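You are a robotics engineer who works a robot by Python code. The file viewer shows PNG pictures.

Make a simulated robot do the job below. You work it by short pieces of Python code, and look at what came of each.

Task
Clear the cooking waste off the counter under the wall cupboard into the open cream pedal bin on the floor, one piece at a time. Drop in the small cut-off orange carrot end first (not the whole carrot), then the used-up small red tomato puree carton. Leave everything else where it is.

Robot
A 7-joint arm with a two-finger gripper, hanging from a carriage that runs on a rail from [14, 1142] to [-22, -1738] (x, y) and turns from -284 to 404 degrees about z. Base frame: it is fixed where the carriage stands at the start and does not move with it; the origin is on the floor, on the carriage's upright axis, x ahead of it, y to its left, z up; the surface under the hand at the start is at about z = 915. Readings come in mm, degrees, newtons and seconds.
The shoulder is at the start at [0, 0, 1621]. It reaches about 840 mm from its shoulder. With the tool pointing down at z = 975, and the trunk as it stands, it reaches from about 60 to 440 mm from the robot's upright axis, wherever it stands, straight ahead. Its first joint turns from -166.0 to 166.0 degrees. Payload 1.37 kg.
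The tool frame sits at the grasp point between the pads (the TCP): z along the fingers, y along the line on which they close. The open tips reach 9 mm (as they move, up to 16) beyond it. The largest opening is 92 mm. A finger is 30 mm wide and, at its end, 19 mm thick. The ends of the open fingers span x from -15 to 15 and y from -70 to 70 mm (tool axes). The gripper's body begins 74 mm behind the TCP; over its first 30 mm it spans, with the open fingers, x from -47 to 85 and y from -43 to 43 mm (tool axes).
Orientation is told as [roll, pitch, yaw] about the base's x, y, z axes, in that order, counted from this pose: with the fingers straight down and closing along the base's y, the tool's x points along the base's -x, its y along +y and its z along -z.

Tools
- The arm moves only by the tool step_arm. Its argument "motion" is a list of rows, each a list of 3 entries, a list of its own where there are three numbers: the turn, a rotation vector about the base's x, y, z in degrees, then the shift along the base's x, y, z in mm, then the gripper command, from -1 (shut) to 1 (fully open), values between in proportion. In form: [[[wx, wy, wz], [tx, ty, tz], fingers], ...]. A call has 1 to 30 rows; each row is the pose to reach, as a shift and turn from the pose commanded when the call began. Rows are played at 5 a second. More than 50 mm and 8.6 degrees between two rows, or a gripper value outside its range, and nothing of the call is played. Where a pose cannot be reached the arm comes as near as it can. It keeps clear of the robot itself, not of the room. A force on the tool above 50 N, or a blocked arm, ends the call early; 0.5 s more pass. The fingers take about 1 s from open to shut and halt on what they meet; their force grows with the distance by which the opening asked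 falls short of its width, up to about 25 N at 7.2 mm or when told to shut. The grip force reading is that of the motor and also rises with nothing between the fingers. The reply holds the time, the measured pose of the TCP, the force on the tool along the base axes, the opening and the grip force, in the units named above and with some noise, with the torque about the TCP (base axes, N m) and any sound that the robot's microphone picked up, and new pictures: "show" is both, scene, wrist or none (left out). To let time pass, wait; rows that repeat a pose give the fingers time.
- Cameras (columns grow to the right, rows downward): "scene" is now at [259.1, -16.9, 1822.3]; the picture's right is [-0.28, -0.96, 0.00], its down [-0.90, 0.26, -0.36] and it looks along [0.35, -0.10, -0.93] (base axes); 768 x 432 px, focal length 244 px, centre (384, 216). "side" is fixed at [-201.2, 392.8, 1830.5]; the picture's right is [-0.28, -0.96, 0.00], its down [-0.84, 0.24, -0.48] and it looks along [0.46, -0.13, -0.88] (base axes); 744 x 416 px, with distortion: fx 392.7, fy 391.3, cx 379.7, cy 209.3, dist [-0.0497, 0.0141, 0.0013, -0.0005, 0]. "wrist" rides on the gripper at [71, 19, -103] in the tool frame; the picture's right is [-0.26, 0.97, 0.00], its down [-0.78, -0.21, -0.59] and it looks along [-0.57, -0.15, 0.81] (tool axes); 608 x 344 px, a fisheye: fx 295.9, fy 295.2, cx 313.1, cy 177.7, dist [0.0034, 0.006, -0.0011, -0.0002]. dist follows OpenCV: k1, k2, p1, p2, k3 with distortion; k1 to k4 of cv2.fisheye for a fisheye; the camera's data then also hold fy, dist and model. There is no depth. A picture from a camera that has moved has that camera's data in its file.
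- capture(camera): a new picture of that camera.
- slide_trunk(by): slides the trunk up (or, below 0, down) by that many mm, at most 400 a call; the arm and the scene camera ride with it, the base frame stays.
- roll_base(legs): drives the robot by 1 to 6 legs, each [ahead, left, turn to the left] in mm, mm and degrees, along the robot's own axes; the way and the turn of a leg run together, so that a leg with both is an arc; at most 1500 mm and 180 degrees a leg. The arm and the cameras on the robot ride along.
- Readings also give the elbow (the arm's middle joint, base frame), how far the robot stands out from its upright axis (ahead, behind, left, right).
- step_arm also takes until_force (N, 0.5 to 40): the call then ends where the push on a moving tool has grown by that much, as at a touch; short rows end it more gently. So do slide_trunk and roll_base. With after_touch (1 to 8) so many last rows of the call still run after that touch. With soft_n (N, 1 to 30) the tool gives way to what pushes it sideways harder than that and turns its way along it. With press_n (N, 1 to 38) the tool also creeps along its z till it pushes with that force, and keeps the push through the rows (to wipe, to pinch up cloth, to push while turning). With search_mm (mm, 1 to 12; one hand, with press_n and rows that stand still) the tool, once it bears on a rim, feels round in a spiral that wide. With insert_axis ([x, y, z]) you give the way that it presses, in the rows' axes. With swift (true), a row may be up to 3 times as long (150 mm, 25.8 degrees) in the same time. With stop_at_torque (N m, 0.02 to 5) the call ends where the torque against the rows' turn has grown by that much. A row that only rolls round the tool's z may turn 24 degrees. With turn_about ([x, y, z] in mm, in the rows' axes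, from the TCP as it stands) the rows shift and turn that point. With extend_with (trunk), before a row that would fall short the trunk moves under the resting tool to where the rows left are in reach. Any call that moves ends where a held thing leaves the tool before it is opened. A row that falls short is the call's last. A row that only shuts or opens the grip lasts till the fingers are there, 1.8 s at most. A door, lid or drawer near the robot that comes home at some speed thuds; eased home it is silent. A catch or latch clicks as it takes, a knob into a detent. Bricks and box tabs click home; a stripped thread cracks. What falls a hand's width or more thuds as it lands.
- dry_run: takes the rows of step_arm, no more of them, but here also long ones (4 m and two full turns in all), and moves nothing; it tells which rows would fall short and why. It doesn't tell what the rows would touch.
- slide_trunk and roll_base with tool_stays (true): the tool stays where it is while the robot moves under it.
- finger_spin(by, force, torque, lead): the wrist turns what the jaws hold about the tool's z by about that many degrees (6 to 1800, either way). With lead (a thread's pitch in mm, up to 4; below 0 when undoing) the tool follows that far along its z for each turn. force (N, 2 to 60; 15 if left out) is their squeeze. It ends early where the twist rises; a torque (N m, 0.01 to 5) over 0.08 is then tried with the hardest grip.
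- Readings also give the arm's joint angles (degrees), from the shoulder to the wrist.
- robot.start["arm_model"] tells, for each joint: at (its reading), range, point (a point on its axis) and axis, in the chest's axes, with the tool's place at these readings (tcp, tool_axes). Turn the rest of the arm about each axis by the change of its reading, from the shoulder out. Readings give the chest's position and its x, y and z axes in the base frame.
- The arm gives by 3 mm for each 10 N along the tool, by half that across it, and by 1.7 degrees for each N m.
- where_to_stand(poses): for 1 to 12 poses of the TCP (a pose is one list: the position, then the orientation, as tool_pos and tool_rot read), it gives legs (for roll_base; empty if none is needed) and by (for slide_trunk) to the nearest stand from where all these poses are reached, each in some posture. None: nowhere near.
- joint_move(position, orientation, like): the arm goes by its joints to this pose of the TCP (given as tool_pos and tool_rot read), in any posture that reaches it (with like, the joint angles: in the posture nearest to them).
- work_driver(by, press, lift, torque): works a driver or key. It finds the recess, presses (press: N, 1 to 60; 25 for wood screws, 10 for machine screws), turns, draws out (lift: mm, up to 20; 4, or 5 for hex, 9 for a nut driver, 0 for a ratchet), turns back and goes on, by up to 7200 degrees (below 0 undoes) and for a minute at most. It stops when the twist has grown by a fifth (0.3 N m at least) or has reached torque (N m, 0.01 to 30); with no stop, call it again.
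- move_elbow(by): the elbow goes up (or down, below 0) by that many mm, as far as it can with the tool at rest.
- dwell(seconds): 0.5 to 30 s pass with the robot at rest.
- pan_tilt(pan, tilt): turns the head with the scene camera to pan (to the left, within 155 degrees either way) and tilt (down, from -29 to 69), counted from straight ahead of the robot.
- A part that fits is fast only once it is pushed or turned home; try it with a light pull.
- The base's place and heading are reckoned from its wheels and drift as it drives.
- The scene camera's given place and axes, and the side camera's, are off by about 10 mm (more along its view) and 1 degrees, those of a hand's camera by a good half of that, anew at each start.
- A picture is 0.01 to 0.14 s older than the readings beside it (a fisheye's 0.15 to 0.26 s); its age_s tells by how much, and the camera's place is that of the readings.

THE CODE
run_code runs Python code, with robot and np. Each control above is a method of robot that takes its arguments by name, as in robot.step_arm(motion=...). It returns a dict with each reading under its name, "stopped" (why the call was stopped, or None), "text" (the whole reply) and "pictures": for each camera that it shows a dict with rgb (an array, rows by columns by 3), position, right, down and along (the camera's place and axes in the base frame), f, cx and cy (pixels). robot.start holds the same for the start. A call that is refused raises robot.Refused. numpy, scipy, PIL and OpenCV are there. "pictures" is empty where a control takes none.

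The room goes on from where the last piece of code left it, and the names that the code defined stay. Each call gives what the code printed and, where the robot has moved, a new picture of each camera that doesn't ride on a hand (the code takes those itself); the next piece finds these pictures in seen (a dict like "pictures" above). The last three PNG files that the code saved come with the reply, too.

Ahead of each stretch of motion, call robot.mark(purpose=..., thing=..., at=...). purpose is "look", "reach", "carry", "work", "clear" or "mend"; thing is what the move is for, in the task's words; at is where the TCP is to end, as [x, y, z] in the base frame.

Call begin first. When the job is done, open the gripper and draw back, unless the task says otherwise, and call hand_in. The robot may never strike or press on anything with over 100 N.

Request:
begin()

```text
The code runs in /workdir/runs/start0.
time: 0.0
tool_pos: [431.7, -15.0, 1222.7]
tool_rot: [0.0, 0.0, 0.0]
force: [0.5, -0.8, -0.1]
wrist_torque: [0.0, 0.02, 0.01]
opening: 91.9
grip_force: 0.0
joint angles: [-6.0, 16.0, 13.2, 86.1, 0.0, -115.2, 6.0]
elbow: [149.3, 14.9, 1352.2]
trunk travel left (down, up): [-660.0, 0.0]
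robot x, y, heading: [-1.1, -1.6, 0.1]
stands out: [479.0, 94.0, 106.0, 125.0]
chest position: [0.1, -0.7, 1620.6]
chest axes: [[1.0, 0.0, 0.0], [0.0, 1.0, 0.0], [0.0, 0.0, 1.0]]
head pan, tilt: [-16.0, 68.8]
at 0 s; pictures: scene, side
```

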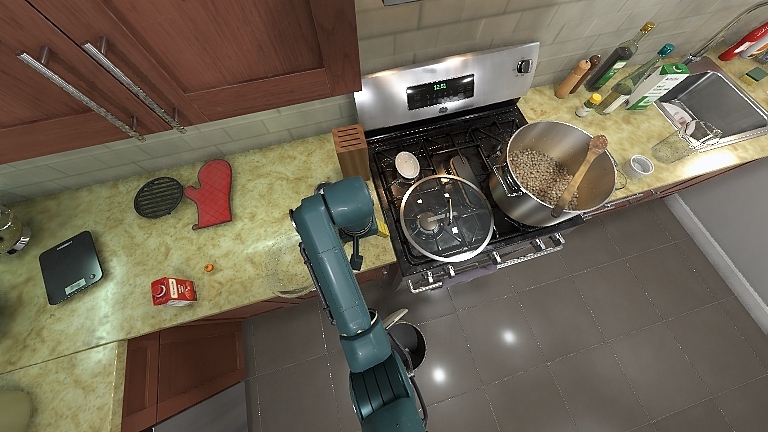

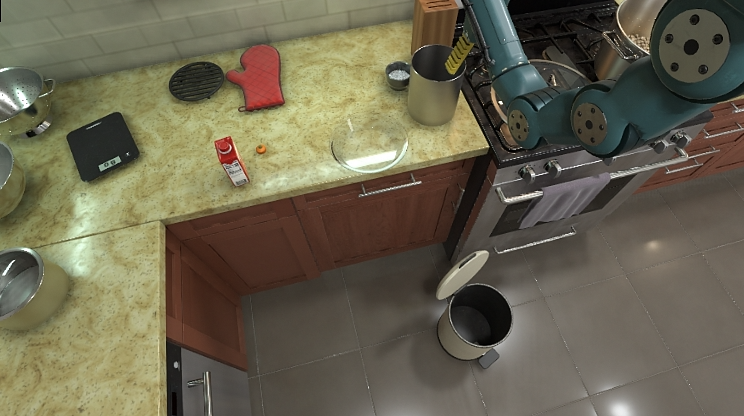

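```python
import numpy as np, cv2
from PIL import Image
s=robot.start
print(s.keys())
for k,v in s.items():
    if k not in('pictures','text'): print(k,v)
for n,p in s['pictures'].items():
    print(n,{k:v for k,v in p.items() if k!='rgb'})
def crop(p,box,sc,name):
    im=Image.fromarray(p['rgb']).crop(box)
    im=im.resize((im.width*sc,im.height*sc),Image.BICUBIC); im.save(name)
P=s['pictures']
crop(P['side'],(190,110,310,210),8,'a.png')
crop(P['scene'],(130,240,250,330),8,'b.png')
crop(P['side'],(410,230,550,390),6,'c.png')
```

```text
dict_keys(['stopped', 'text', 'time', 'tool_pos', 'tool_rot', 'force', 'wrist_torque', 'opening', 'grip_force', 'joint angles', 'elbow', 'trunk travel left (down, up)', 'robot x, y, heading', 'stands out', 'chest position', 'chest axes', 'head pan, tilt', 'pictures', 'arm_model'])
stopped None
time 0.0
tool_pos [431.7, -15.0, 1222.7]
tool_rot [0.0, 0.0, 0.0]
force [0.5, -0.8, -0.1]
wrist_torque [0.0, 0.02, 0.01]
opening 91.9
grip_force 0.0
joint angles [-6.0, 16.0, 13.2, 86.1, 0.0, -115.2, 6.0]
elbow [149.3, 14.9, 1352.2]
trunk travel left (down, up) [-660.0, 0.0]
robot x, y, heading [-1.1, -1.6, 0.1]
stands out [479.0, 94.0, 106.0, 125.0]
chest position [0.1, -0.7, 1620.6]
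chest axes [[1.0, 0.0, 0.0], [0.0, 1.0, 0.0], [0.0, 0.0, 1.0]]
head pan, tilt [-16.0, 68.8]
arm_model {'at': [-6.03, 15.97, 13.2, 86.09, 0.0, -115.17, 6.03], 'range': [[-164.0, 164.0], [-66.0, 124.0], [-26.0, 95.0], [2.0, 147.0], [-164.0, 164.0], [-115.0, 115.0], [-172.0, 172.0]], 'point': [[0.0, 0.0, 98.3], [0.0, 0.0, 0.0], [42.7, 4.5, -149.8], [148.7, 15.7, -268.9], [247.4, 26.1, -260.8], [431.8, -15.1, -176.3], [431.9, -15.1, -246.3]], 'axis': [[0.0, 0.0, -1.0], [0.105, -0.9945, 0.0], [0.105, -0.9945, 0.0], [0.105, -0.9945, 0.0], [0.8994, 0.095, 0.4267], [0.105, -0.9945, 0.0], [0.0016, 0.0001, -1.0]], 'slides': [False, False, False, False, False, False, False], 'tcp': [432.2, -15.1, -399.3], 'tool_axes': [[-1.0, 0.0, -0.0016], [0.0, 1.0, 0.0001], [0.0016, 0.0001, -1.0]]}
scene {'position': array([ 259.1,  -16.9, 1822.3]), 'right': array([-0.2754, -0.9613,  0.    ]), 'down': array([-0.896 ,  0.2567, -0.3624]), 'along': array([ 0.3483, -0.0998, -0.932 ]), 'f': 243.6, 'cx': 384.0, 'cy': 216.0, 'age_s': 0.056}
wrist {'position': array([ 360.9,    4.3, 1325.9]), 'right': array([2.638e-01, 9.646e-01, 2.000e-04]), 'down': array([ 0.7785, -0.213 ,  0.5903]), 'along': array([ 0.5695, -0.1556, -0.8071]), 'f': 295.9, 'cx': 313.1, 'cy': 177.7, 'fy': 295.2, 'dist': array([ 0.0034,  0.006 , -0.0011, -0.0002]), 'model': 'fisheye', 'age_s': 0.258}
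side {'position': array([-201.2,  392.8, 1830.5]), 'right': array([-0.2754, -0.9613,  0.    ]), 'down': array([-0.844 ,  0.2418, -0.4788]), 'along': array([ 0.4603, -0.1319, -0.8779]), 'f': 392.7, 'cx': 379.7, 'cy': 209.3, 'fy': 391.3, 'dist': array([-0.0497,  0.0141,  0.0013, -0.0005,  0.    ]), 'model': 'radial', 'age_s': 0.027}
at 0 s; pictures: a.png, b.png, c.png
```

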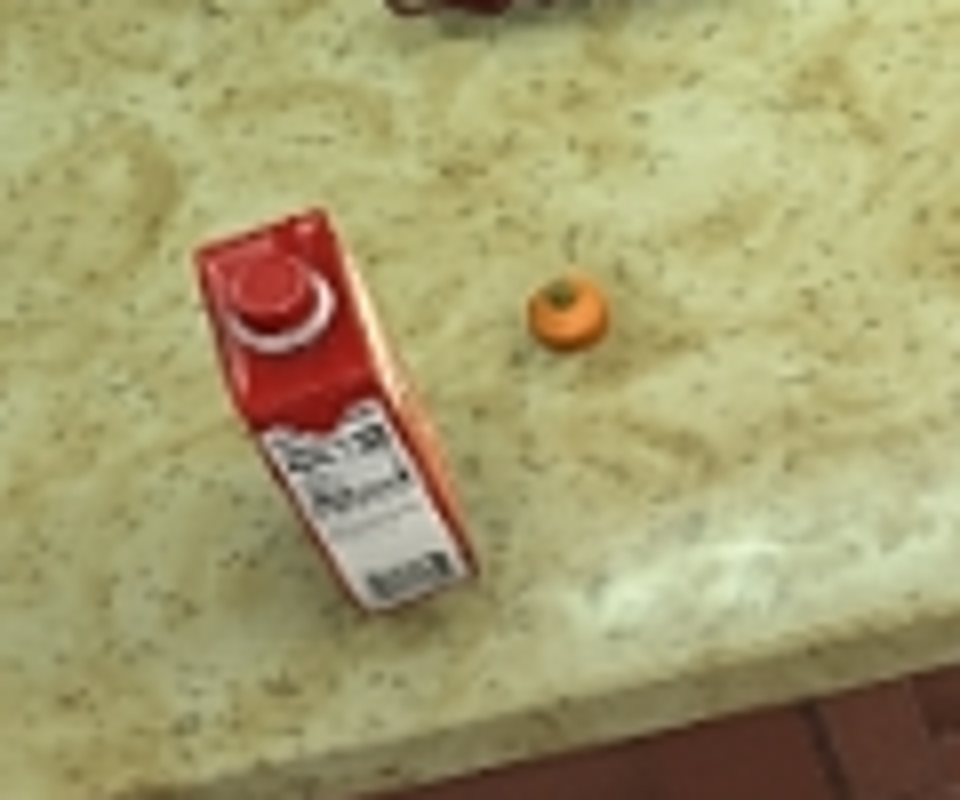

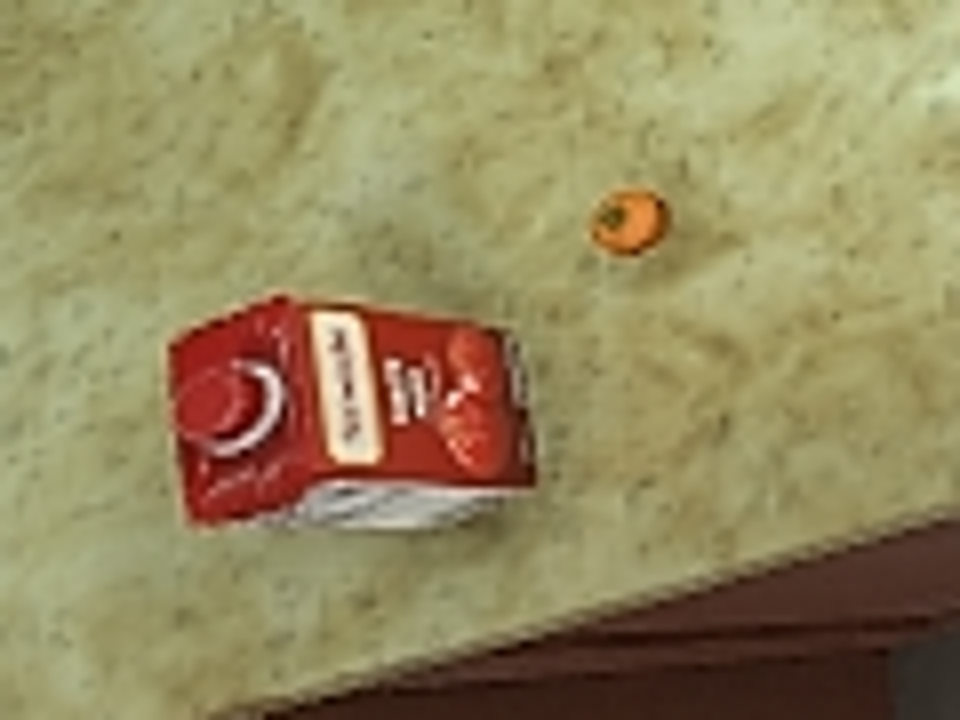

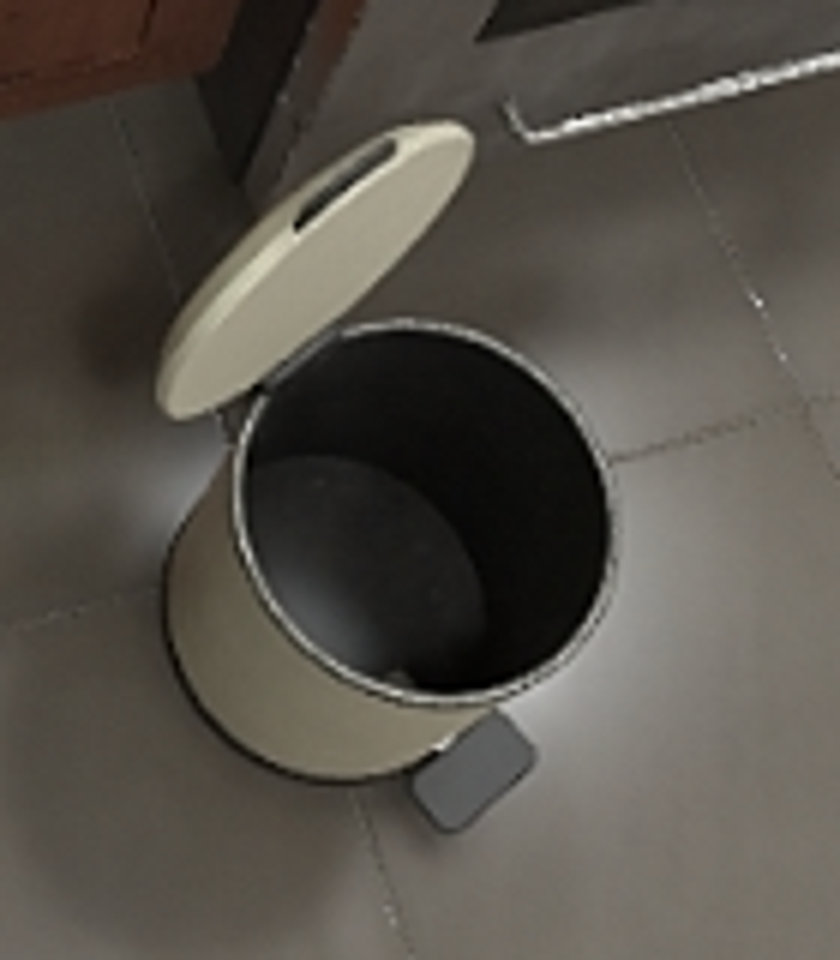

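```python
def ray(p,u,v):
    K=np.array([[p['f'],0,p['cx']],[0,p.get('fy',p['f']),p['cy']],[0,0,1.]])
    pt=np.array([[[u,v]]],float)
    if p.get('model')=='fisheye': q=cv2.fisheye.undistortPoints(pt,K,np.array(p['dist'],float))[0,0]
    elif p.get('model')=='radial': q=cv2.undistortPoints(pt,K,np.array(p['dist'],float))[0,0]
    else: q=np.array([(u-p['cx'])/p['f'],(v-p['cy'])/p['f']])
    d=q[0]*np.array(p['right'])+q[1]*np.array(p['down'])+np.array(p['along'])
    return np.array(p['position'],float),d/np.linalg.norm(d)
def onz(p,u,v,z):
    o,d=ray(p,u,v); return o+d*(z-o[2])/d[2]
def tri(*obs):
    A=np.zeros((3,3));b=np.zeros(3);R=[]
    for p,u,v in obs:
        o,d=ray(p,u,v);M=np.eye(3)-np.outer(d,d);A+=M;b+=M@o;R.append((o,M))
    x=np.linalg.solve(A,b)
    return x.round(1),[round(float(np.linalg.norm(M@(x-o))),1) for o,M in R]
def proj(p,X):
    X=np.atleast_2d(np.array(X,float))-p['position']
    c=np.stack([X@p['right'],X@p['down'],X@p['along']],1)
    K=np.array([[p['f'],0,p['cx']],[0,p.get('fy',p['f']),p['cy']],[0,0,1.]])
    z=np.zeros(3)
    if p.get('model')=='fisheye': return cv2.fisheye.projectPoints(c[None],z,z,K,np.array(p['dist'],float))[0][0]
    return cv2.projectPoints(c,z,z,K,np.array(p.get('dist',np.zeros(5)),float))[0][:,0]
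np.set_printoptions(precision=1,suppress=True)
sd,sc=P['side'],P['scene']
a=lambda x,y:(sd,190+x/8-.5,110+y/8-.5)
b=lambda x,y:(sc,130+x/8-.5,240+y/8-.5)
c=lambda x,y:(sd,410+x/6-.5,230+y/6-.5)
print('carrot stem',tri(a(560,292),b(610,215)))
print('carrot',tri(a(569,314),b(630,221)), onz(*a(569,314),922),onz(*b(630,221),922))
print('cap',tri(a(268,283),b(208,402)))
print('top far right',tri(a(325,208),b(287,295)))
print('top far left',tri(a(195,250),b(167,347)))
print('top near left',tri(a(235,405),b(190,525)))
print('bottom near right',tri(a(478,575),b(537,486)))
print('bottom near left',onz(*a(368,615),915), 'far right',onz(*b(525,335),915))
for z in (250,280,300,320):
    print(z,[onz(*c(x,y),z) for x,y in [(235,490),(400,322),(614,540),(450,702)]])
print('base',[onz(*c(x,y),0) for x,y in [(162,600),(200,715),(270,770),(340,785),(410,770)]])
crop(sc,(360,290,450,390),8,'a.png')
crop(sc,(0,0,384,216),3,'b.png')
Image.fromarray(P['wrist']['rgb']).resize((1216,688)).save('c.png')
```

```text
carrot stem (array([564.1, 538.8, 950.6]), [13.4, 13.4])
carrot (array([563.7, 538.8, 937.9]), [13.2, 13.2]) [563.  532.5 922. ] [579.7 561.5 922. ]
cap (array([ 492.7,  607. , 1067.6]), [12.4, 12.4])
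top far right (array([ 529.5,  590.2, 1055.3]), [12.7, 12.7])
top far left (array([ 521. ,  630.7, 1058.3]), [12.3, 12.3])
top near left (array([ 454. ,  622. , 1057.6]), [10.1, 10.1])
bottom near right (array([460.9, 583.2, 935. ]), [11.5, 11.5])
bottom near left [458.3 618.  915. ] far right [542.4 612.9 915. ]
250 [array([100. ,  17.3, 250. ]), array([ 178. , -134.8,  250. ]), array([  -2.9, -214.7,  250. ]), array([-68.6, -68. , 250. ])]
280 [array([ 94.3,  24.4, 280. ]), array([ 170.8, -124.8,  280. ]), array([  -6.7, -203.2,  280. ]), array([-71.1, -59.3, 280. ])]
300 [array([ 90.5,  29.2, 300. ]), array([ 166. , -118.1,  300. ]), array([  -9.2, -195.5,  300. ]), array([-72.8, -53.5, 300. ])]
320 [array([ 86.7,  33.9, 320. ]), array([ 161.2, -111.4,  320. ]), array([ -11.7, -187.8,  320. ]), array([-74.5, -47.6, 320. ])]
base [array([84.1, 41.1,  0. ]), array([-3.6, 42.4,  0. ]), array([-55.1,   6.2,   0. ]), array([-79.5, -39.7,   0. ]), array([-84.3, -93.4,   0. ])]
at 0 s; pictures: a.png, b.png, c.png
```

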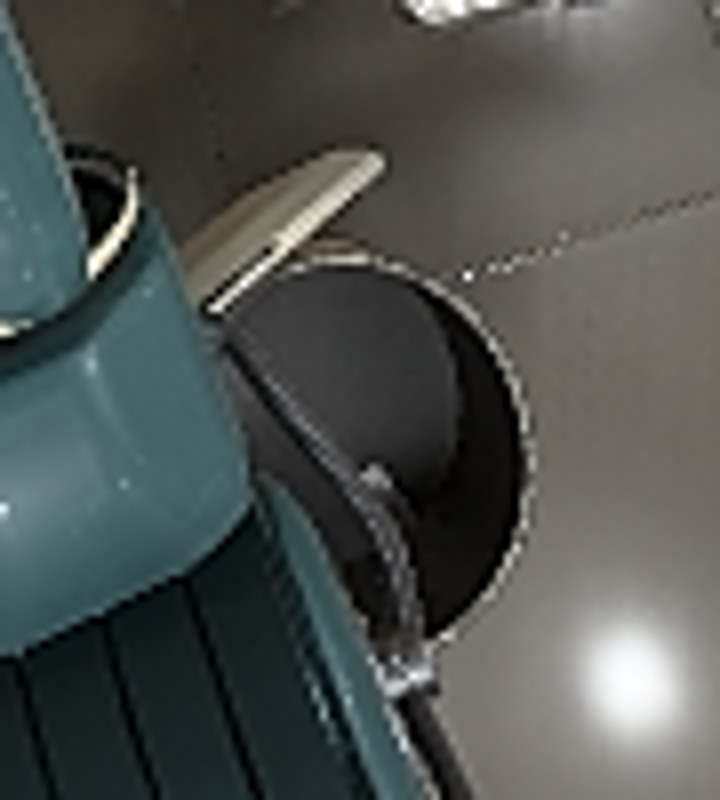

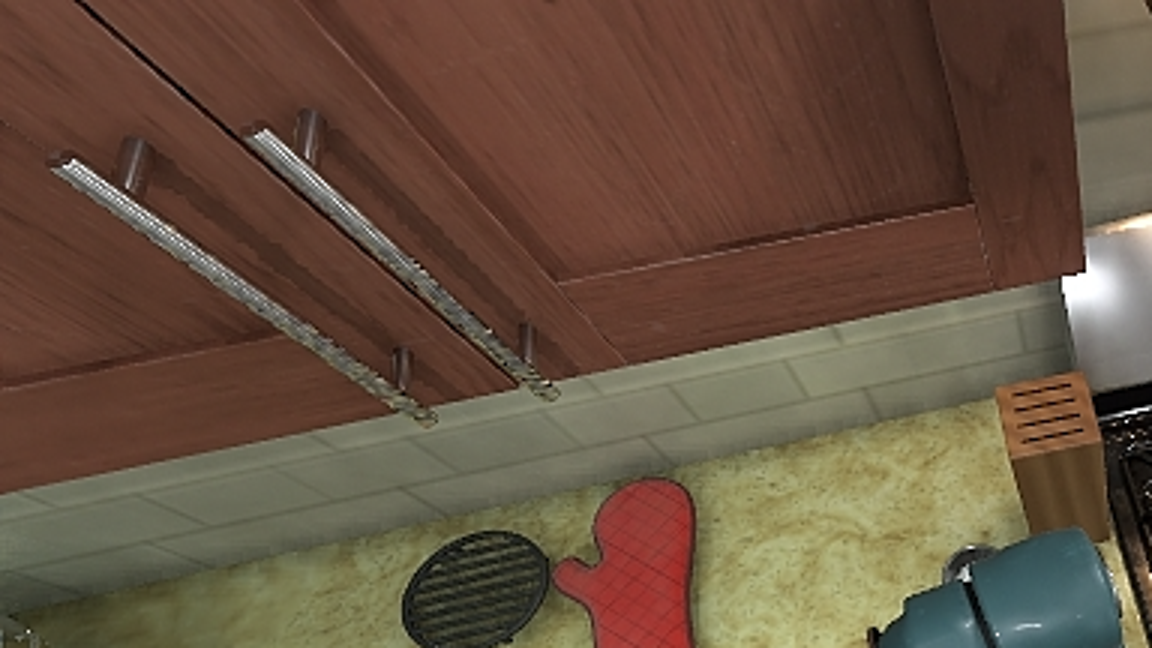

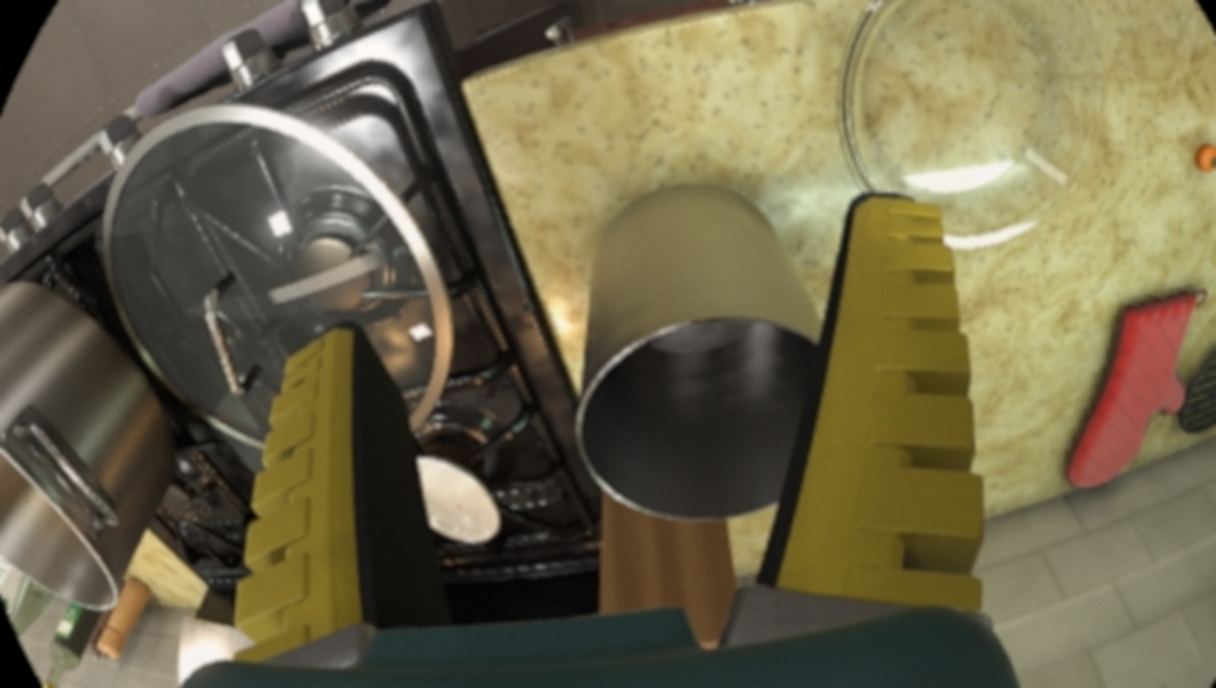

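```python
wr=P['wrist']
print('wall line scene',onz(sc,60,192,915),onz(sc,320,135,915),' side',onz(sd,100,76,915),onz(sd,400,22,915))
print('counter edge scene',onz(sc,128,339,915),onz(sc,396,259,915),' side',onz(sd,163,220,915),onz(sd,488,147,915), 'wrist',onz(wr,232,41,915))
for x in (660,680,700):
    o,d=ray(sc,361,90); print('cupb corner',o+d*(x-o[0])/d[0]); o,d=ray(sc,183,131); print('  handle low',o+d*(x-35-o[0])/d[0])
print('holder top',tri((sd,436,62),(wr,353,209)))
crop(sd,(310,0,560,200),5,'a.png')
crop(sc,(250,160,450,320),6,'b.png')
crop(sd,(440,100,744,270),4,'c.png')
```

```text
wall line scene [1071.8 1150.7  915. ] [1062.5   58.5  915. ]  side [1034.2 1020.2  915. ] [1011.3  -32.   915. ]
counter edge scene [409.9 829.4 915. ] [ 420.  -109.7  915. ]  side [406.3 816.5 915. ] [ 392.  -106.9  915. ] wrist [ 394.3 -121.3  915. ]
cupb corner [ 660.   -84.8 1466. ]
  handle low [ 625.   231.9 1490.4]
cupb corner [ 680.   -88.1 1448.2]
  handle low [ 645.   245.4 1472.3]
cupb corner [ 700.   -91.5 1430.4]
  handle low [ 665.   259.  1454.2]
holder top (array([ 620. ,  -12.1, 1053. ]), [4.8, 4.8])
at 0 s; pictures: a.png, b.png, c.png
```

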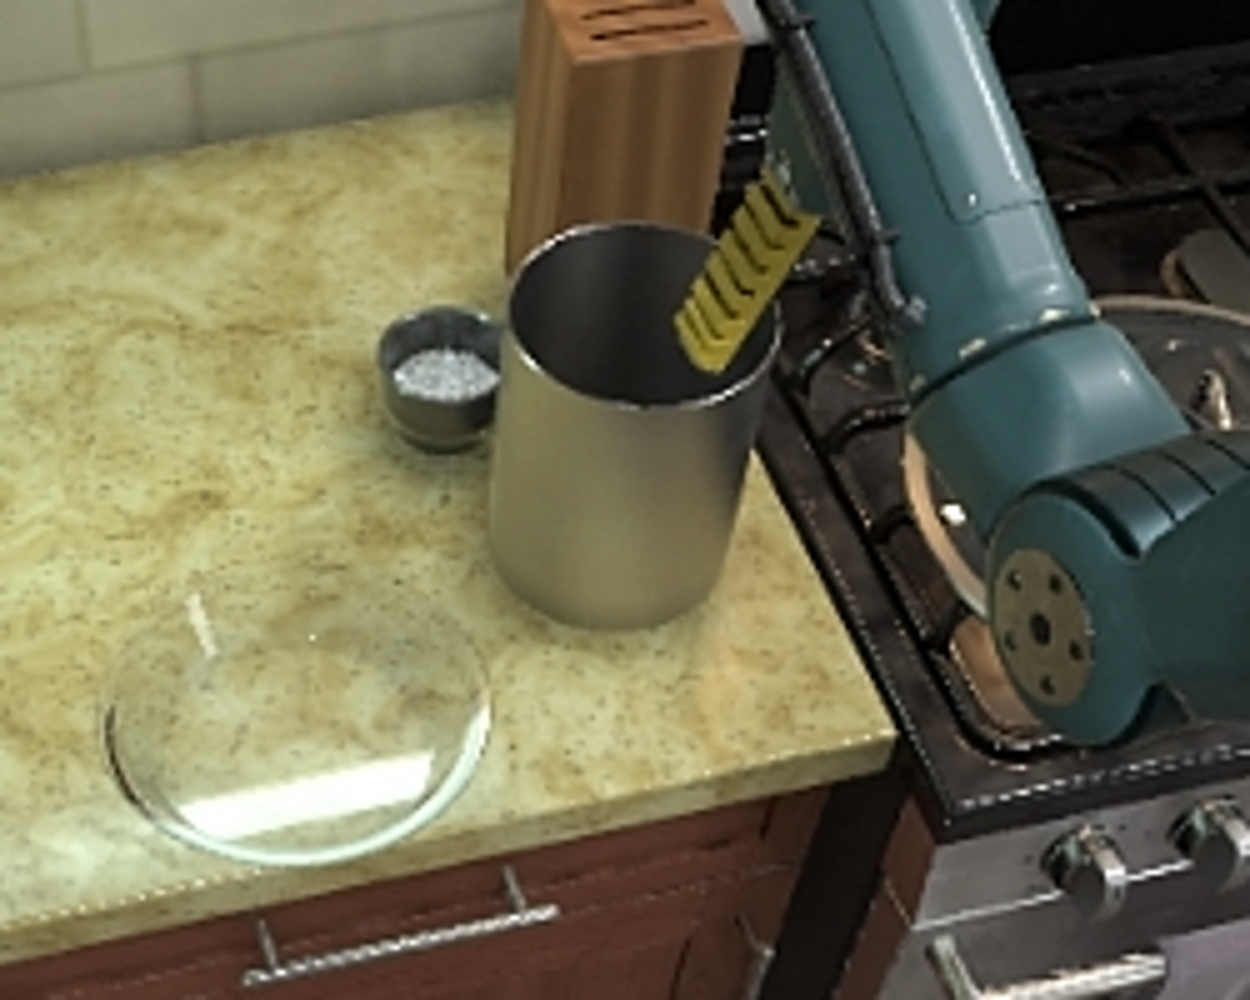

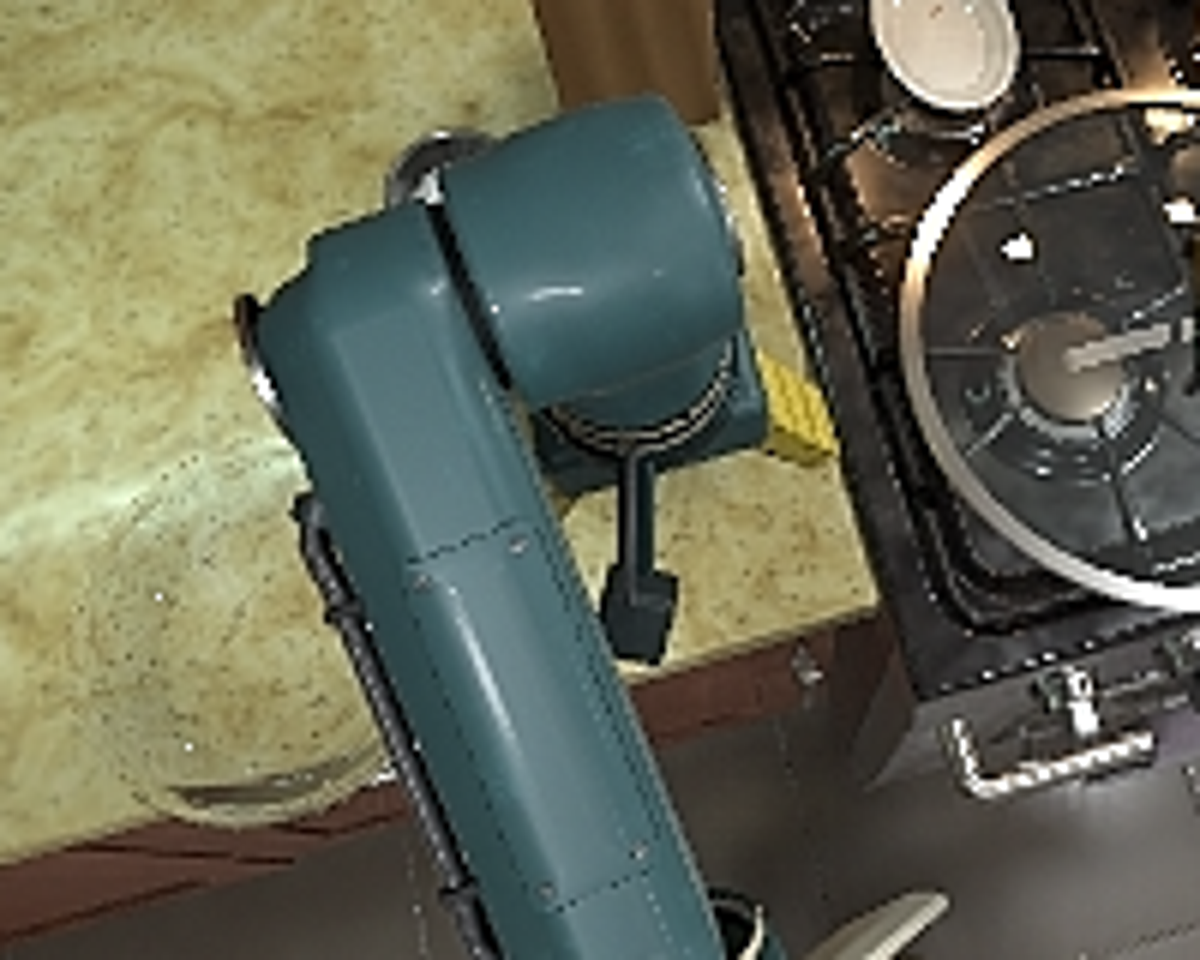

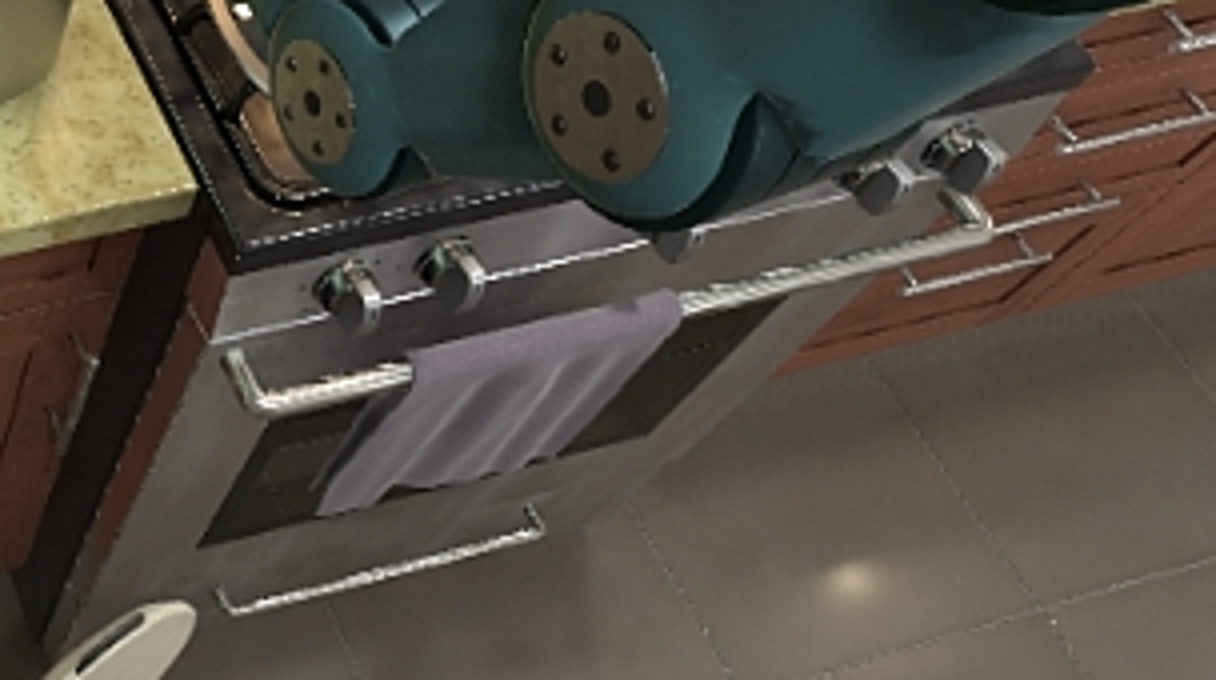

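```python
from scipy.spatial.transform import Rotation as Ro, Slerp
from scipy.optimize import least_squares
AM=s['arm_model']; Q0=np.array(AM['at']); LO,HI=np.array(AM['range']).T
R0=np.diag([-1.,1,-1])
def fk(q):
    R=np.eye(3);t=np.zeros(3);pts=[]
    for i in range(7):
        p=np.array(AM['point'][i]);ax=np.array(AM['axis'][i]);ax/=np.linalg.norm(ax)
        pts.append(R@p+t)
        Ri=Ro.from_rotvec(ax*np.radians(q[i]-Q0[i])).as_matrix()
        t=t+R@(p-Ri@p);R=R@Ri
    return R@np.array(AM['tcp'])+t,R@np.array(AM['tool_axes']).T,np.array(pts)
def rpy2R(r): return Ro.from_euler('xyz',r,degrees=True).as_matrix()@R0
def R2rpy(R): return Ro.from_matrix(R@R0.T).as_euler('xyz',degrees=True)
def ik(pos,R,chest,q0):
    def f(q):
        p,Rt,_=fk(q)
        return np.r_[p+chest-pos,300*Ro.from_matrix(Rt@R.T).as_rotvec(),0.02*(q-q0)]
    r=least_squares(f,np.clip(q0,LO+1.1,HI-1.1),bounds=(LO+1,HI-1))
    return r.x,np.linalg.norm(r.fun[:6])
def ori(yaw,lean=(0,0)):
    # lean: degrees by which the wrist lies toward +x, +y of the TCP
    return Ro.from_rotvec(np.radians([-lean[1],lean[0],0])).as_matrix()@rpy2R([0,0,yaw])
print('oven handle end',tri((sd,440+258/4,100+405/4),(sc,250+977/6,160+790/6)))
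print('stove corner',tri((sd,440+235/4,100+265/4),(sc,250+918/6,160+698/6)))
print('lid end',tri(c(470,135),(sc,360+382/8,290+158/8)))
print('bowl near',tri((sd,310+310/5,862/5),(sc,250+280/6,160+822/6)))
print('thing in bin',tri(c(398,680),(sc,360+375/8,290+473/8)))
for z in (260,300,340,380):
    print(z,[onz(sc,360+x/8-.5,290+y/8-.5,z) for x,y in [(280,268),(350,258),(480,325),(532,450),(500,580),(440,640)]])
for cy,cz in [(350,1280),(380,1300),(400,1300)]:
    print('--',cy,cz)
    for nm,pos,R,z in [('carrot',[570,545,928],ori(90,(0,-10)),cz),('pre',[560,520,1060],ori(90,(0,-10)),cz),('carton',[497,612,1010],ori(8),cz),('precarton',[497,612,1120],ori(8),cz),
        ('mid',[420,380,1060],ori(50,(-5,0)),cz),('mid2',[300,130,1020],ori(20,(-5,5)),cz),('mid3',[160,-20,880],ori(0,(-3,8)),cz),
        ('bin',[45,-80,320],ori(0,(0,10)),961),('bin',[45,-80,320],ori(0,(0,15)),961)]:
        q,e=ik(np.array(pos),R,np.array([4,cy,z]),Q0); print(nm,q,round(e,1),fk(q)[2][3]+[4,cy,z])
```

```text
oven handle end (array([ 293.4, -160.6,  739. ]), [6.6, 6.6])
stove corner (array([ 351. , -126.6,  871.1]), [8.4, 8.4])
lid end (array([ 225.5, -140.1,  483.1]), [6.4, 6.4])
bowl near (array([379.1, 252.5, 950.9]), [5.0, 5.0])
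thing in bin (array([ -16.2, -103.2,    0.3]), [8.2, 8.2])
260 [array([177.3, -57.7, 260. ]), array([ 169.6, -109.2,  260. ]), array([ 100.8, -186.5,  260. ]), array([  14.1, -195.8,  260. ]), array([ -55.9, -147.3,  260. ]), array([-78.5, -95.5, 260. ])]
300 [array([179.4, -56.6, 300. ]), array([ 171.9, -106.8,  300. ]), array([ 104.9, -182.2,  300. ]), array([  20.4, -191.2,  300. ]), array([ -47.8, -143.9,  300. ]), array([-69.9, -93.5, 300. ])]
340 [array([181.5, -55.6, 340. ]), array([ 174.2, -104.4,  340. ]), array([ 109. , -177.8,  340. ]), array([  26.6, -186.6,  340. ]), array([ -39.7, -140.6,  340. ]), array([-61.3, -91.5, 340. ])]
380 [array([183.6, -54.5, 380. ]), array([ 176.4, -102.1,  380. ]), array([ 113. , -173.5,  380. ]), array([  32.9, -182. ,  380. ]), array([ -31.7, -137.3,  380. ]), array([-52.6, -89.5, 380. ])]
-- 350 1280
carrot [-21.3  62.6  -4.2  38.6   9.3 -93.3 -67.9] 0.0 [ 273.9  455.  1156.5]
pre [ -19.2   56.1   18.3   43.3   10.3 -114.   -66.2] 0.0 [ 276.8  445.3 1184.9]
carton [ -34.2   49.2   16.7   48.1    0.  -114.    26.2] 0.0 [ 231.2  504.4 1146.5]
precarton [ -34.2   55.6   45.6   12.8    0.  -114.    26.2] 0.0 [ 231.2  504.4 1256.5]
mid [ -13.1   -9.3   94.    36.    -1.9 -114.   -37.8] 23.0 [ 133.9  380.2 1146.7]
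mid2 [  25.7  -32.4   94.    60.4   -2.9 -114.   -47.1] 11.3 [  67.5  319.5 1105.1]
mid3 [  57.5    3.5   15.2  100.3   -1.9 -110.7  -58.3] 0.0 [ 53.9 271.7 988. ]
bin [ 75.2  20.5  -5.8  54.5  -2.9 -59.5 -73.9] 0.0 [ 36.7 226.3 673.1]
bin [ 74.5  16.1  -5.2  58.8  -4.8 -55.3 -72.2] 0.0 [ 32.6 246.9 664.7]
-- 380 1300
carrot [-18.5  59.3  -3.7  40.6   9.5 -92.9 -70.8] 0.0 [ 271.9  469.5 1161.2]
pre [ -16.4   52.1   19.1   46.    10.5 -114.   -69.1] 0.0 [ 274.6  459.4 1187.4]
carton [ -31.6   43.    20.    51.     0.  -114.    23.6] 0.0 [ 226.6  516.7 1146.5]
precarton [ -31.6   47.1   53.3   13.6    0.  -114.    23.6] 0.0 [ 226.6  516.7 1256.5]
mid [  -8.8  -12.7   94.    38.5   -1.2 -114.   -41.7] 10.8 [ 127.9  399.1 1159.1]
mid2 [  30.2  -25.4   88.7   57.6   -2.  -114.   -51.1] 0.0 [  80.2  335.7 1120.2]
mid3 [  59.9    8.4   12.7   92.8   -1.5 -105.5  -60.4] 0.0 [  60.1  283.3 1013. ]
bin [ 76.3  30.7  -8.4  41.7  -2.9 -54.3 -74.8] 0.0 [ 44.7 213.7 696.1]
bin [ 75.6  24.9  -7.2  48.3  -4.7 -51.5 -73.2] 0.0 [ 40.3 238.3 681.6]
-- 400 1300
carrot [-16.6  57.1  -2.5  43.2   9.6 -94.7 -72.4] 0.0 [ 270.6  479.3 1153.3]
pre [ -14.4   49.5   24.3   43.1   10.6 -114.   -71.1] 0.0 [ 273.4  469.  1189.1]
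carton [ -29.7   38.    28.2   47.8    0.  -114.    21.7] 0.0 [ 223.6  525.4 1146.5]
precarton [ -29.7   44.1   58.6   11.3    0.  -114.    21.7] 0.0 [ 223.6  525.4 1256.5]
mid [  -5.9  -12.5   94.    38.4   -0.9 -114.   -44.5] 10.6 [ 129.   412.9 1159.4]
mid2 [  32.9  -20.6   85.7   55.8   -1.6 -114.   -53.6] 0.0 [  89.1  345.  1120.2]
mid3 [  61.3   12.2   11.8   88.6   -1.2 -104.2  -61.7] 0.0 [  65.8  287.1 1019.6]
bin [ 76.9  44.  -12.1  22.4  -3.2 -44.6 -74.8] 0.3 [ 54.1 185.2 735.2]
bin [ 76.3  32.7  -9.3  38.1  -4.8 -47.  -73.5] 0.0 [ 46.2 226.8 700.7]
at 0 s; pictures: none, as the robot has not moved
```

```python
robot.mark(purpose="reach",thing="small cut-off orange carrot end",at=[570,545,928])
r=robot.roll_base(legs=[[5,400,0]])
print(r['text'])
sc2=r['pictures']['scene']
wr2=robot.capture(camera='wrist')['pictures']['wrist']
Image.fromarray(wr2['rgb']).resize((1216,688),Image.BICUBIC).save('c.png')
```

```text
time: 2.6
tool_pos: [436.6, 386.6, 1221.7]
tool_rot: [0.0, -0.2, 0.2]
force: [-0.3, 0.2, -0.3]
wrist_torque: [0.01, 0.0, -0.01]
opening: 91.9
grip_force: 0.1
joint angles: [-6.0, 16.0, 13.2, 86.1, 0.0, -115.2, 6.0]
elbow: [153.6, 416.0, 1352.1]
trunk travel left (down, up): [-660.0, 0.0]
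robot x, y, heading: [3.8, 401.2, 0.3]
stands out: [479.0, 94.0, 106.0, 125.0]
chest position: [5.2, 400.1, 1621.7]
chest axes: [[1.0, 0.0032, 0.0], [-0.0032, 1.0, 0.0], [0.0, 0.0, 1.0]]
head pan, tilt: [-16.0, 68.8]
at 3 s; pictures: scene, side, c.png
```

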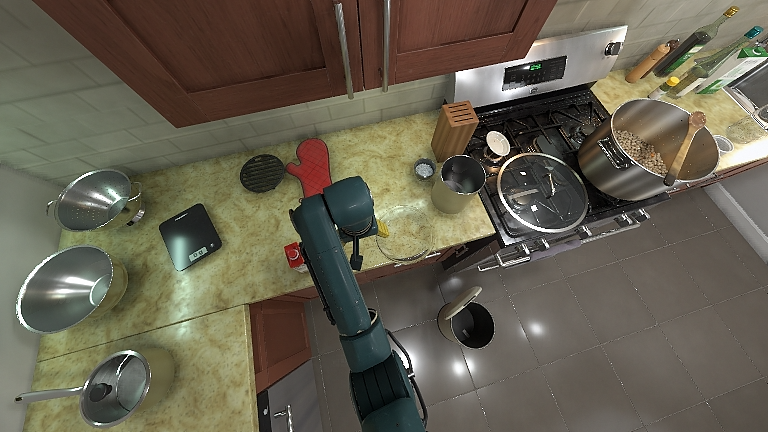

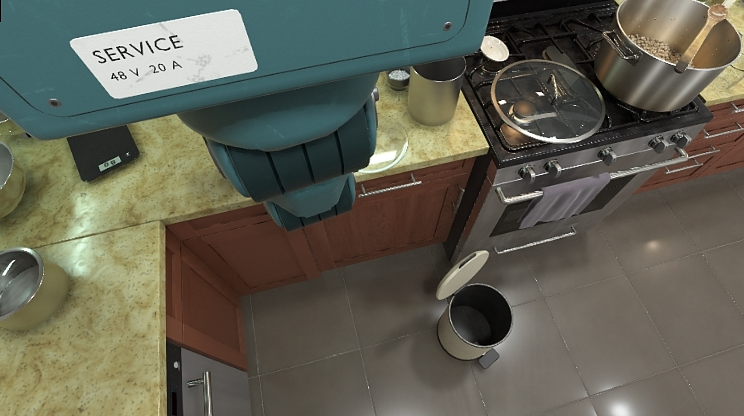

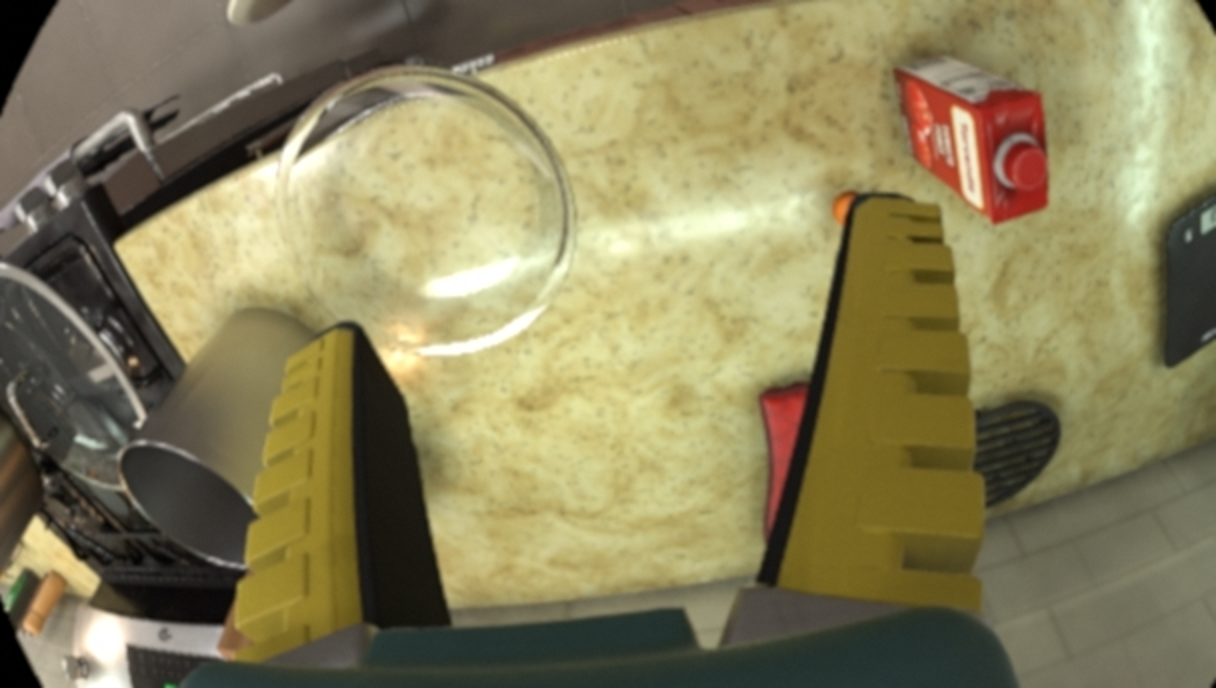

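```python
def ortho(p,z,x0,x1,y0,y1,res):
    xs=np.arange(x1,x0,-res);ys=np.arange(y1,y0,-res)
    X,Y=np.meshgrid(xs,ys,indexing='ij')
    W=np.stack([X.ravel(),Y.ravel(),np.full(X.size,z)],1)
    uv=proj(p,W).reshape(*X.shape,2).astype(np.float32)
    return cv2.remap(p['rgb'],uv[...,0],uv[...,1],cv2.INTER_CUBIC)
def hp(im,s1=1.5,s2=10):
    g=im.astype(np.float32).mean(2); return cv2.GaussianBlur(g,(0,0),s1)-cv2.GaussianBlur(g,(0,0),s2)
def matches(pa,pb,z,x0,x1,y0,y1,res=2,h=20,sr=20,thr=.75):
    A=hp(ortho(pa,z,x0,x1,y0,y1,res));B=hp(ortho(pb,z,x0,x1,y0,y1,res));out=[]
    for i in range(h+sr,A.shape[0]-h-sr,h):
        for j in range(h+sr,A.shape[1]-h-sr,h):
            T=A[i-h:i+h+1,j-h:j+h+1]
            if T.std()<2 or T.std()>11 or abs(T).max()>42: continue
            M=cv2.matchTemplate(B[i-h-sr:i+h+sr+1,j-h-sr:j+h+sr+1],T,cv2.TM_CCOEFF_NORMED)
            k,l=np.unravel_index(M.argmax(),M.shape)
            if M.max()<thr or min(k,l)==0 or max(k,l)==2*sr: continue
            dk=.5*(M[k-1,l]-M[k+1,l])/(M[k-1,l]-2*M[k,l]+M[k+1,l]);dl=.5*(M[k,l-1]-M[k,l+1])/(M[k,l-1]-2*M[k,l]+M[k,l+1])
            out.append((proj(pa,[x1-i*res,y1-j*res,z])[0],proj(pb,[x1-(i+k+dk-sr)*res,y1-(j+l+dl-sr)*res,z])[0]))
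    return out
V={'sd':(sd,'side'),'sc':(sc,'scene'),'sc2':(sc2,'scene'),'wr':(wr,'wrist'),'wr2':(wr2,'wrist')}
MM=[]
import itertools
for na,nb in itertools.combinations(V,2):
    m=matches(V[na][0],V[nb][0],915,360,1050,-150,1200)
    print(na,nb,len(m)); MM+=[(na,nb,u,v) for u,v in m]
crop(sc2,(425,275,515,365),10,'a.png')
crop(wr2,(405,15,545,125),8,'b.png')
```

```text
sd sc 69
sd sc2 123
sd wr 50
sd wr2 121
sc sc2 109
sc wr 39
sc wr2 56
sc2 wr 17
sc2 wr2 77
wr wr2 42
at 3 s; pictures: a.png, b.png
```

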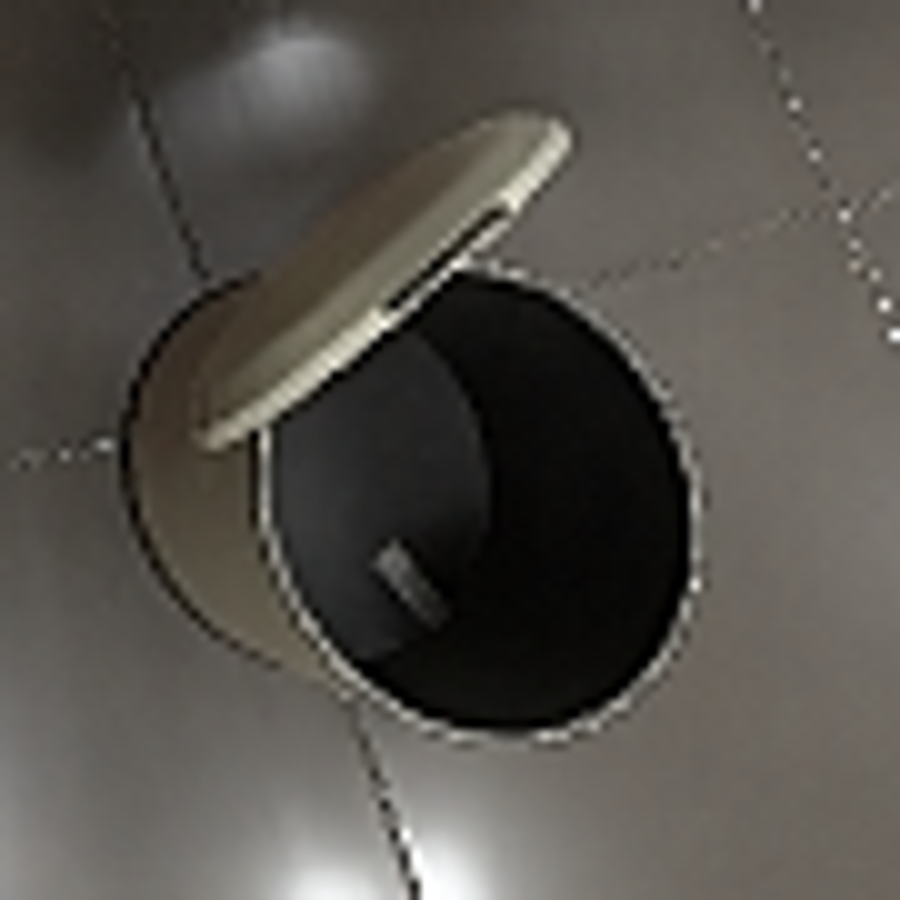

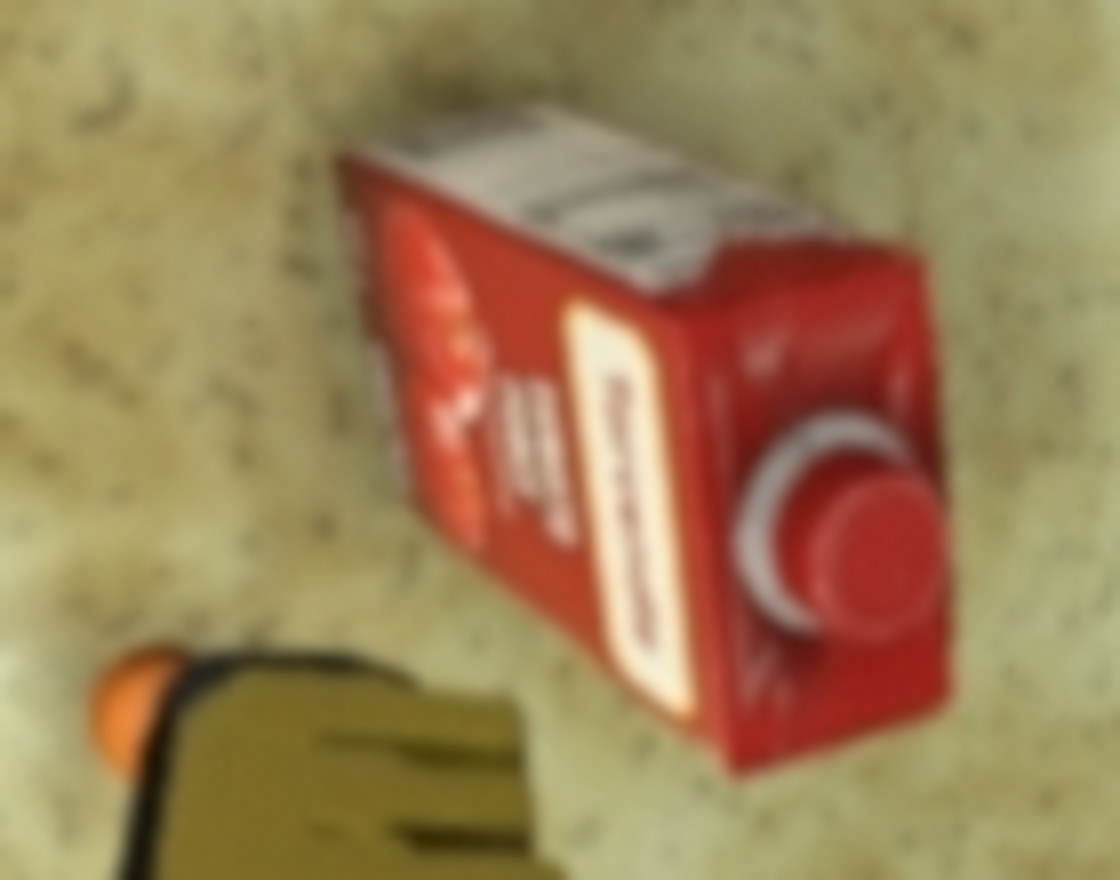

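```python
def fix(p,e):
    A=np.stack([p['right'],p['down'],p['along']],1)
    B=A@Ro.from_rotvec(np.radians(e[3:6])).as_matrix()
    q=dict(p);q.update(position=p['position']+A@e[:3],right=B[:,0],down=B[:,1],along=B[:,2]);return q
def camdir(p,uv):
    o,d=ray(p,*uv);return np.linalg.solve(np.stack([p['right'],p['down'],p['along']],1),d)
def bundle():
    G={}
    for na,nb,u,v in MM: G.setdefault((na,nb),[]).append((camdir(V[na][0],u),camdir(V[nb][0],v)))
    G={k:np.array(v) for k,v in G.items()}
    names=list(V); idx={'side':0,'scene':6,'wrist':12}
    def cams(x): return {n:fix(fix(V[n][0],x[idx[V[n][1]]:][:6]),x[19+6*i:][:6]) for i,n in enumerate(names)}
    sig=np.r_[[7,7,12,.7,.7,.7]*2,[4,4,6,.4,.4,.4],4,[1,1,1,.1,.1,.1]*len(names)]
    def data(x):
        C=cams(x);out=[]
        for (na,nb),D in G.items():
            X=[]
            for n,dd in((na,D[:,0]),(nb,D[:,1])):
                p=C[n];d=dd@np.stack([p['right'],p['down'],p['along']]);X.append(p['position']+d*((915+x[18]-p['position'][2])/d[:,2:]))
            out.append((X[0]-X[1])[:,:2].ravel())
        return np.concatenate(out)
    def f(x):
        e=data(x)/1.5; return np.r_[np.sign(e)*np.sqrt(2*(np.sqrt(1+e*e)-1)),x/sig]
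    x=least_squares(f,np.zeros(len(sig))).x
    print('median err',np.median(abs(data(x))),'z',915+x[18]);print(np.round(x[:18].reshape(3,6),2).tolist())
    return cams(x),{k:x[i:i+6] for k,i in idx.items()},915+x[18]
C,E,ZC=bundle()
a=lambda x,y:(C['sd'],190+x/8-.5,110+y/8-.5)
b=lambda x,y:(C['sc'],130+x/8-.5,240+y/8-.5)
c=lambda x,y:(C['sd'],410+x/6-.5,230+y/6-.5)
w2=lambda x,y:(C['wr2'],405+x/8-.5,15+y/8-.5)
s2=lambda x,y:(C['sc2'],425+x/10-.5,275+y/10-.5)
def report():
    print('carrot stem',tri(a(560,292),b(610,215)))
    print('carrot',tri(a(569,314),b(630,221)))
    print('cap',tri(a(268,283),b(208,402),w2(880,558)))
    print('top far right',tri(a(325,208),b(287,295),w2(737,780)))
    print('top far left',tri(a(195,250),b(167,347),w2(950,705)))
    print('top near left',tri(a(230,390),b(190,525),w2(922,255)))
    print('bottom near right',tri(a(478,575),b(537,486),w2(335,155)))
    print('bottom near left',tri(a(368,615),w2(545,102)), 'far right',tri(b(525,335),w2(415,505)))
report()
print('cupboard corner',tri((C['sc'],361,90),(C['sc2'],524,57)),'handle',tri((C['sc'],183,131),(C['sc2'],385,91)),tri((C['sc'],142,140),(C['sc2'],351,98)))
obs=[c(x,y) for x,y in [(235,490),(400,322),(614,540),(450,702),(540,378),(300,630),(580,640)]]+[s2(x,y) for x,y in [(262,470),(290,600),(380,705),(530,738),(660,670),(697,520),(650,370),(520,275)]]+[(C['sc'],360+x/8-.5,290+y/8-.5) for x,y in [(280,268),(350,258),(480,325),(532,450),(500,580),(440,640)]]
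rr=least_squares(lambda x:[np.linalg.norm(onz(*o,x[2])[:2]-x[:2])-x[3] for o in obs],[45,-80,320,122]);print('rim',rr.x,rr.fun)
obs0=[c(x,y) for x,y in [(162,600),(200,715),(270,770),(340,785),(410,770)]]+[s2(x,y) for x,y in [(230,280),(150,355),(120,460),(150,560),(230,645)]]
rr=least_squares(lambda x:[np.linalg.norm(onz(*o,0)[:2]-x[:2])-x[2] for o in obs0],[45,-80,122]);print('base',rr.x,rr.fun)
print('lid top slot',tri(c(297,228),s2(387,312)),tri(c(397,143),s2(505,207)))
print('bowl near',tri((C['sd'],310+310/5,862/5),(C['sc'],250+280/6,160+822/6)))
```

```text
median err 0.36381424322928524 z 918.9012717127874
[[4.87, -4.97, -1.63, -0.06, 0.07, -0.24], [2.21, 6.54, 18.23, -0.7, 1.11, 0.56], [2.25, -1.45, 3.66, -0.24, 0.07, -0.09]]
carrot stem (array([562.9, 526.7, 937.4]), [0.3, 0.3])
carrot (array([562.3, 526.5, 924.9]), [0.1, 0.1])
cap (array([ 494.6,  597.3, 1051.8]), [0.1, 0.5, 0.6])
top far right (array([ 530.9,  580.2, 1040.3]), [0.4, 0.8, 1.2])
top far left (array([ 524.4,  621.4, 1040.5]), [0.5, 0.7, 0.7])
top near left (array([ 455.3,  609.9, 1046.4]), [4.8, 2.5, 2.4])
bottom near right (array([460.7, 572. , 921.2]), [0.2, 0.2, 0.1])
bottom near left (array([453.8, 611.5, 924.6]), [1.8, 1.8]) far right (array([534.3, 589. , 902.4]), [2.5, 2.5])
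cupboard corner (array([ 697.5, -103.8, 1400.4]), [0.9, 0.9]) handle (array([ 666. ,  250.8, 1421. ]), [0.9, 0.9]) (array([ 666.1,  323.4, 1421.2]), [0.5, 0.5])
rim [ 38.3 -77.4 364.5 119. ] [ 0.2 -1.  -1.4  0.8 -3.2 -3.7  0.4 -1.7  0.9  2.6  0.1  3.4 -0.   2.3
 -0.7  3.3  1.  -0.4  0.3 -1.3 -1.8]
base [ 35.1 -81.9 120.6] [ 1.9 -1.2 -2.5 -2.3  0.6  1.8 -3.8  0.1  0.7  4.6]
lid top slot (array([159.5,   9.5, 609.6]), [0.2, 0.2]) (array([187. , -57.7, 622.7]), [0.2, 0.2])
bowl near (array([371.7, 240.3, 955.1]), [4.1, 4.1])
at 3 s; pictures: none, as the robot has not moved
```

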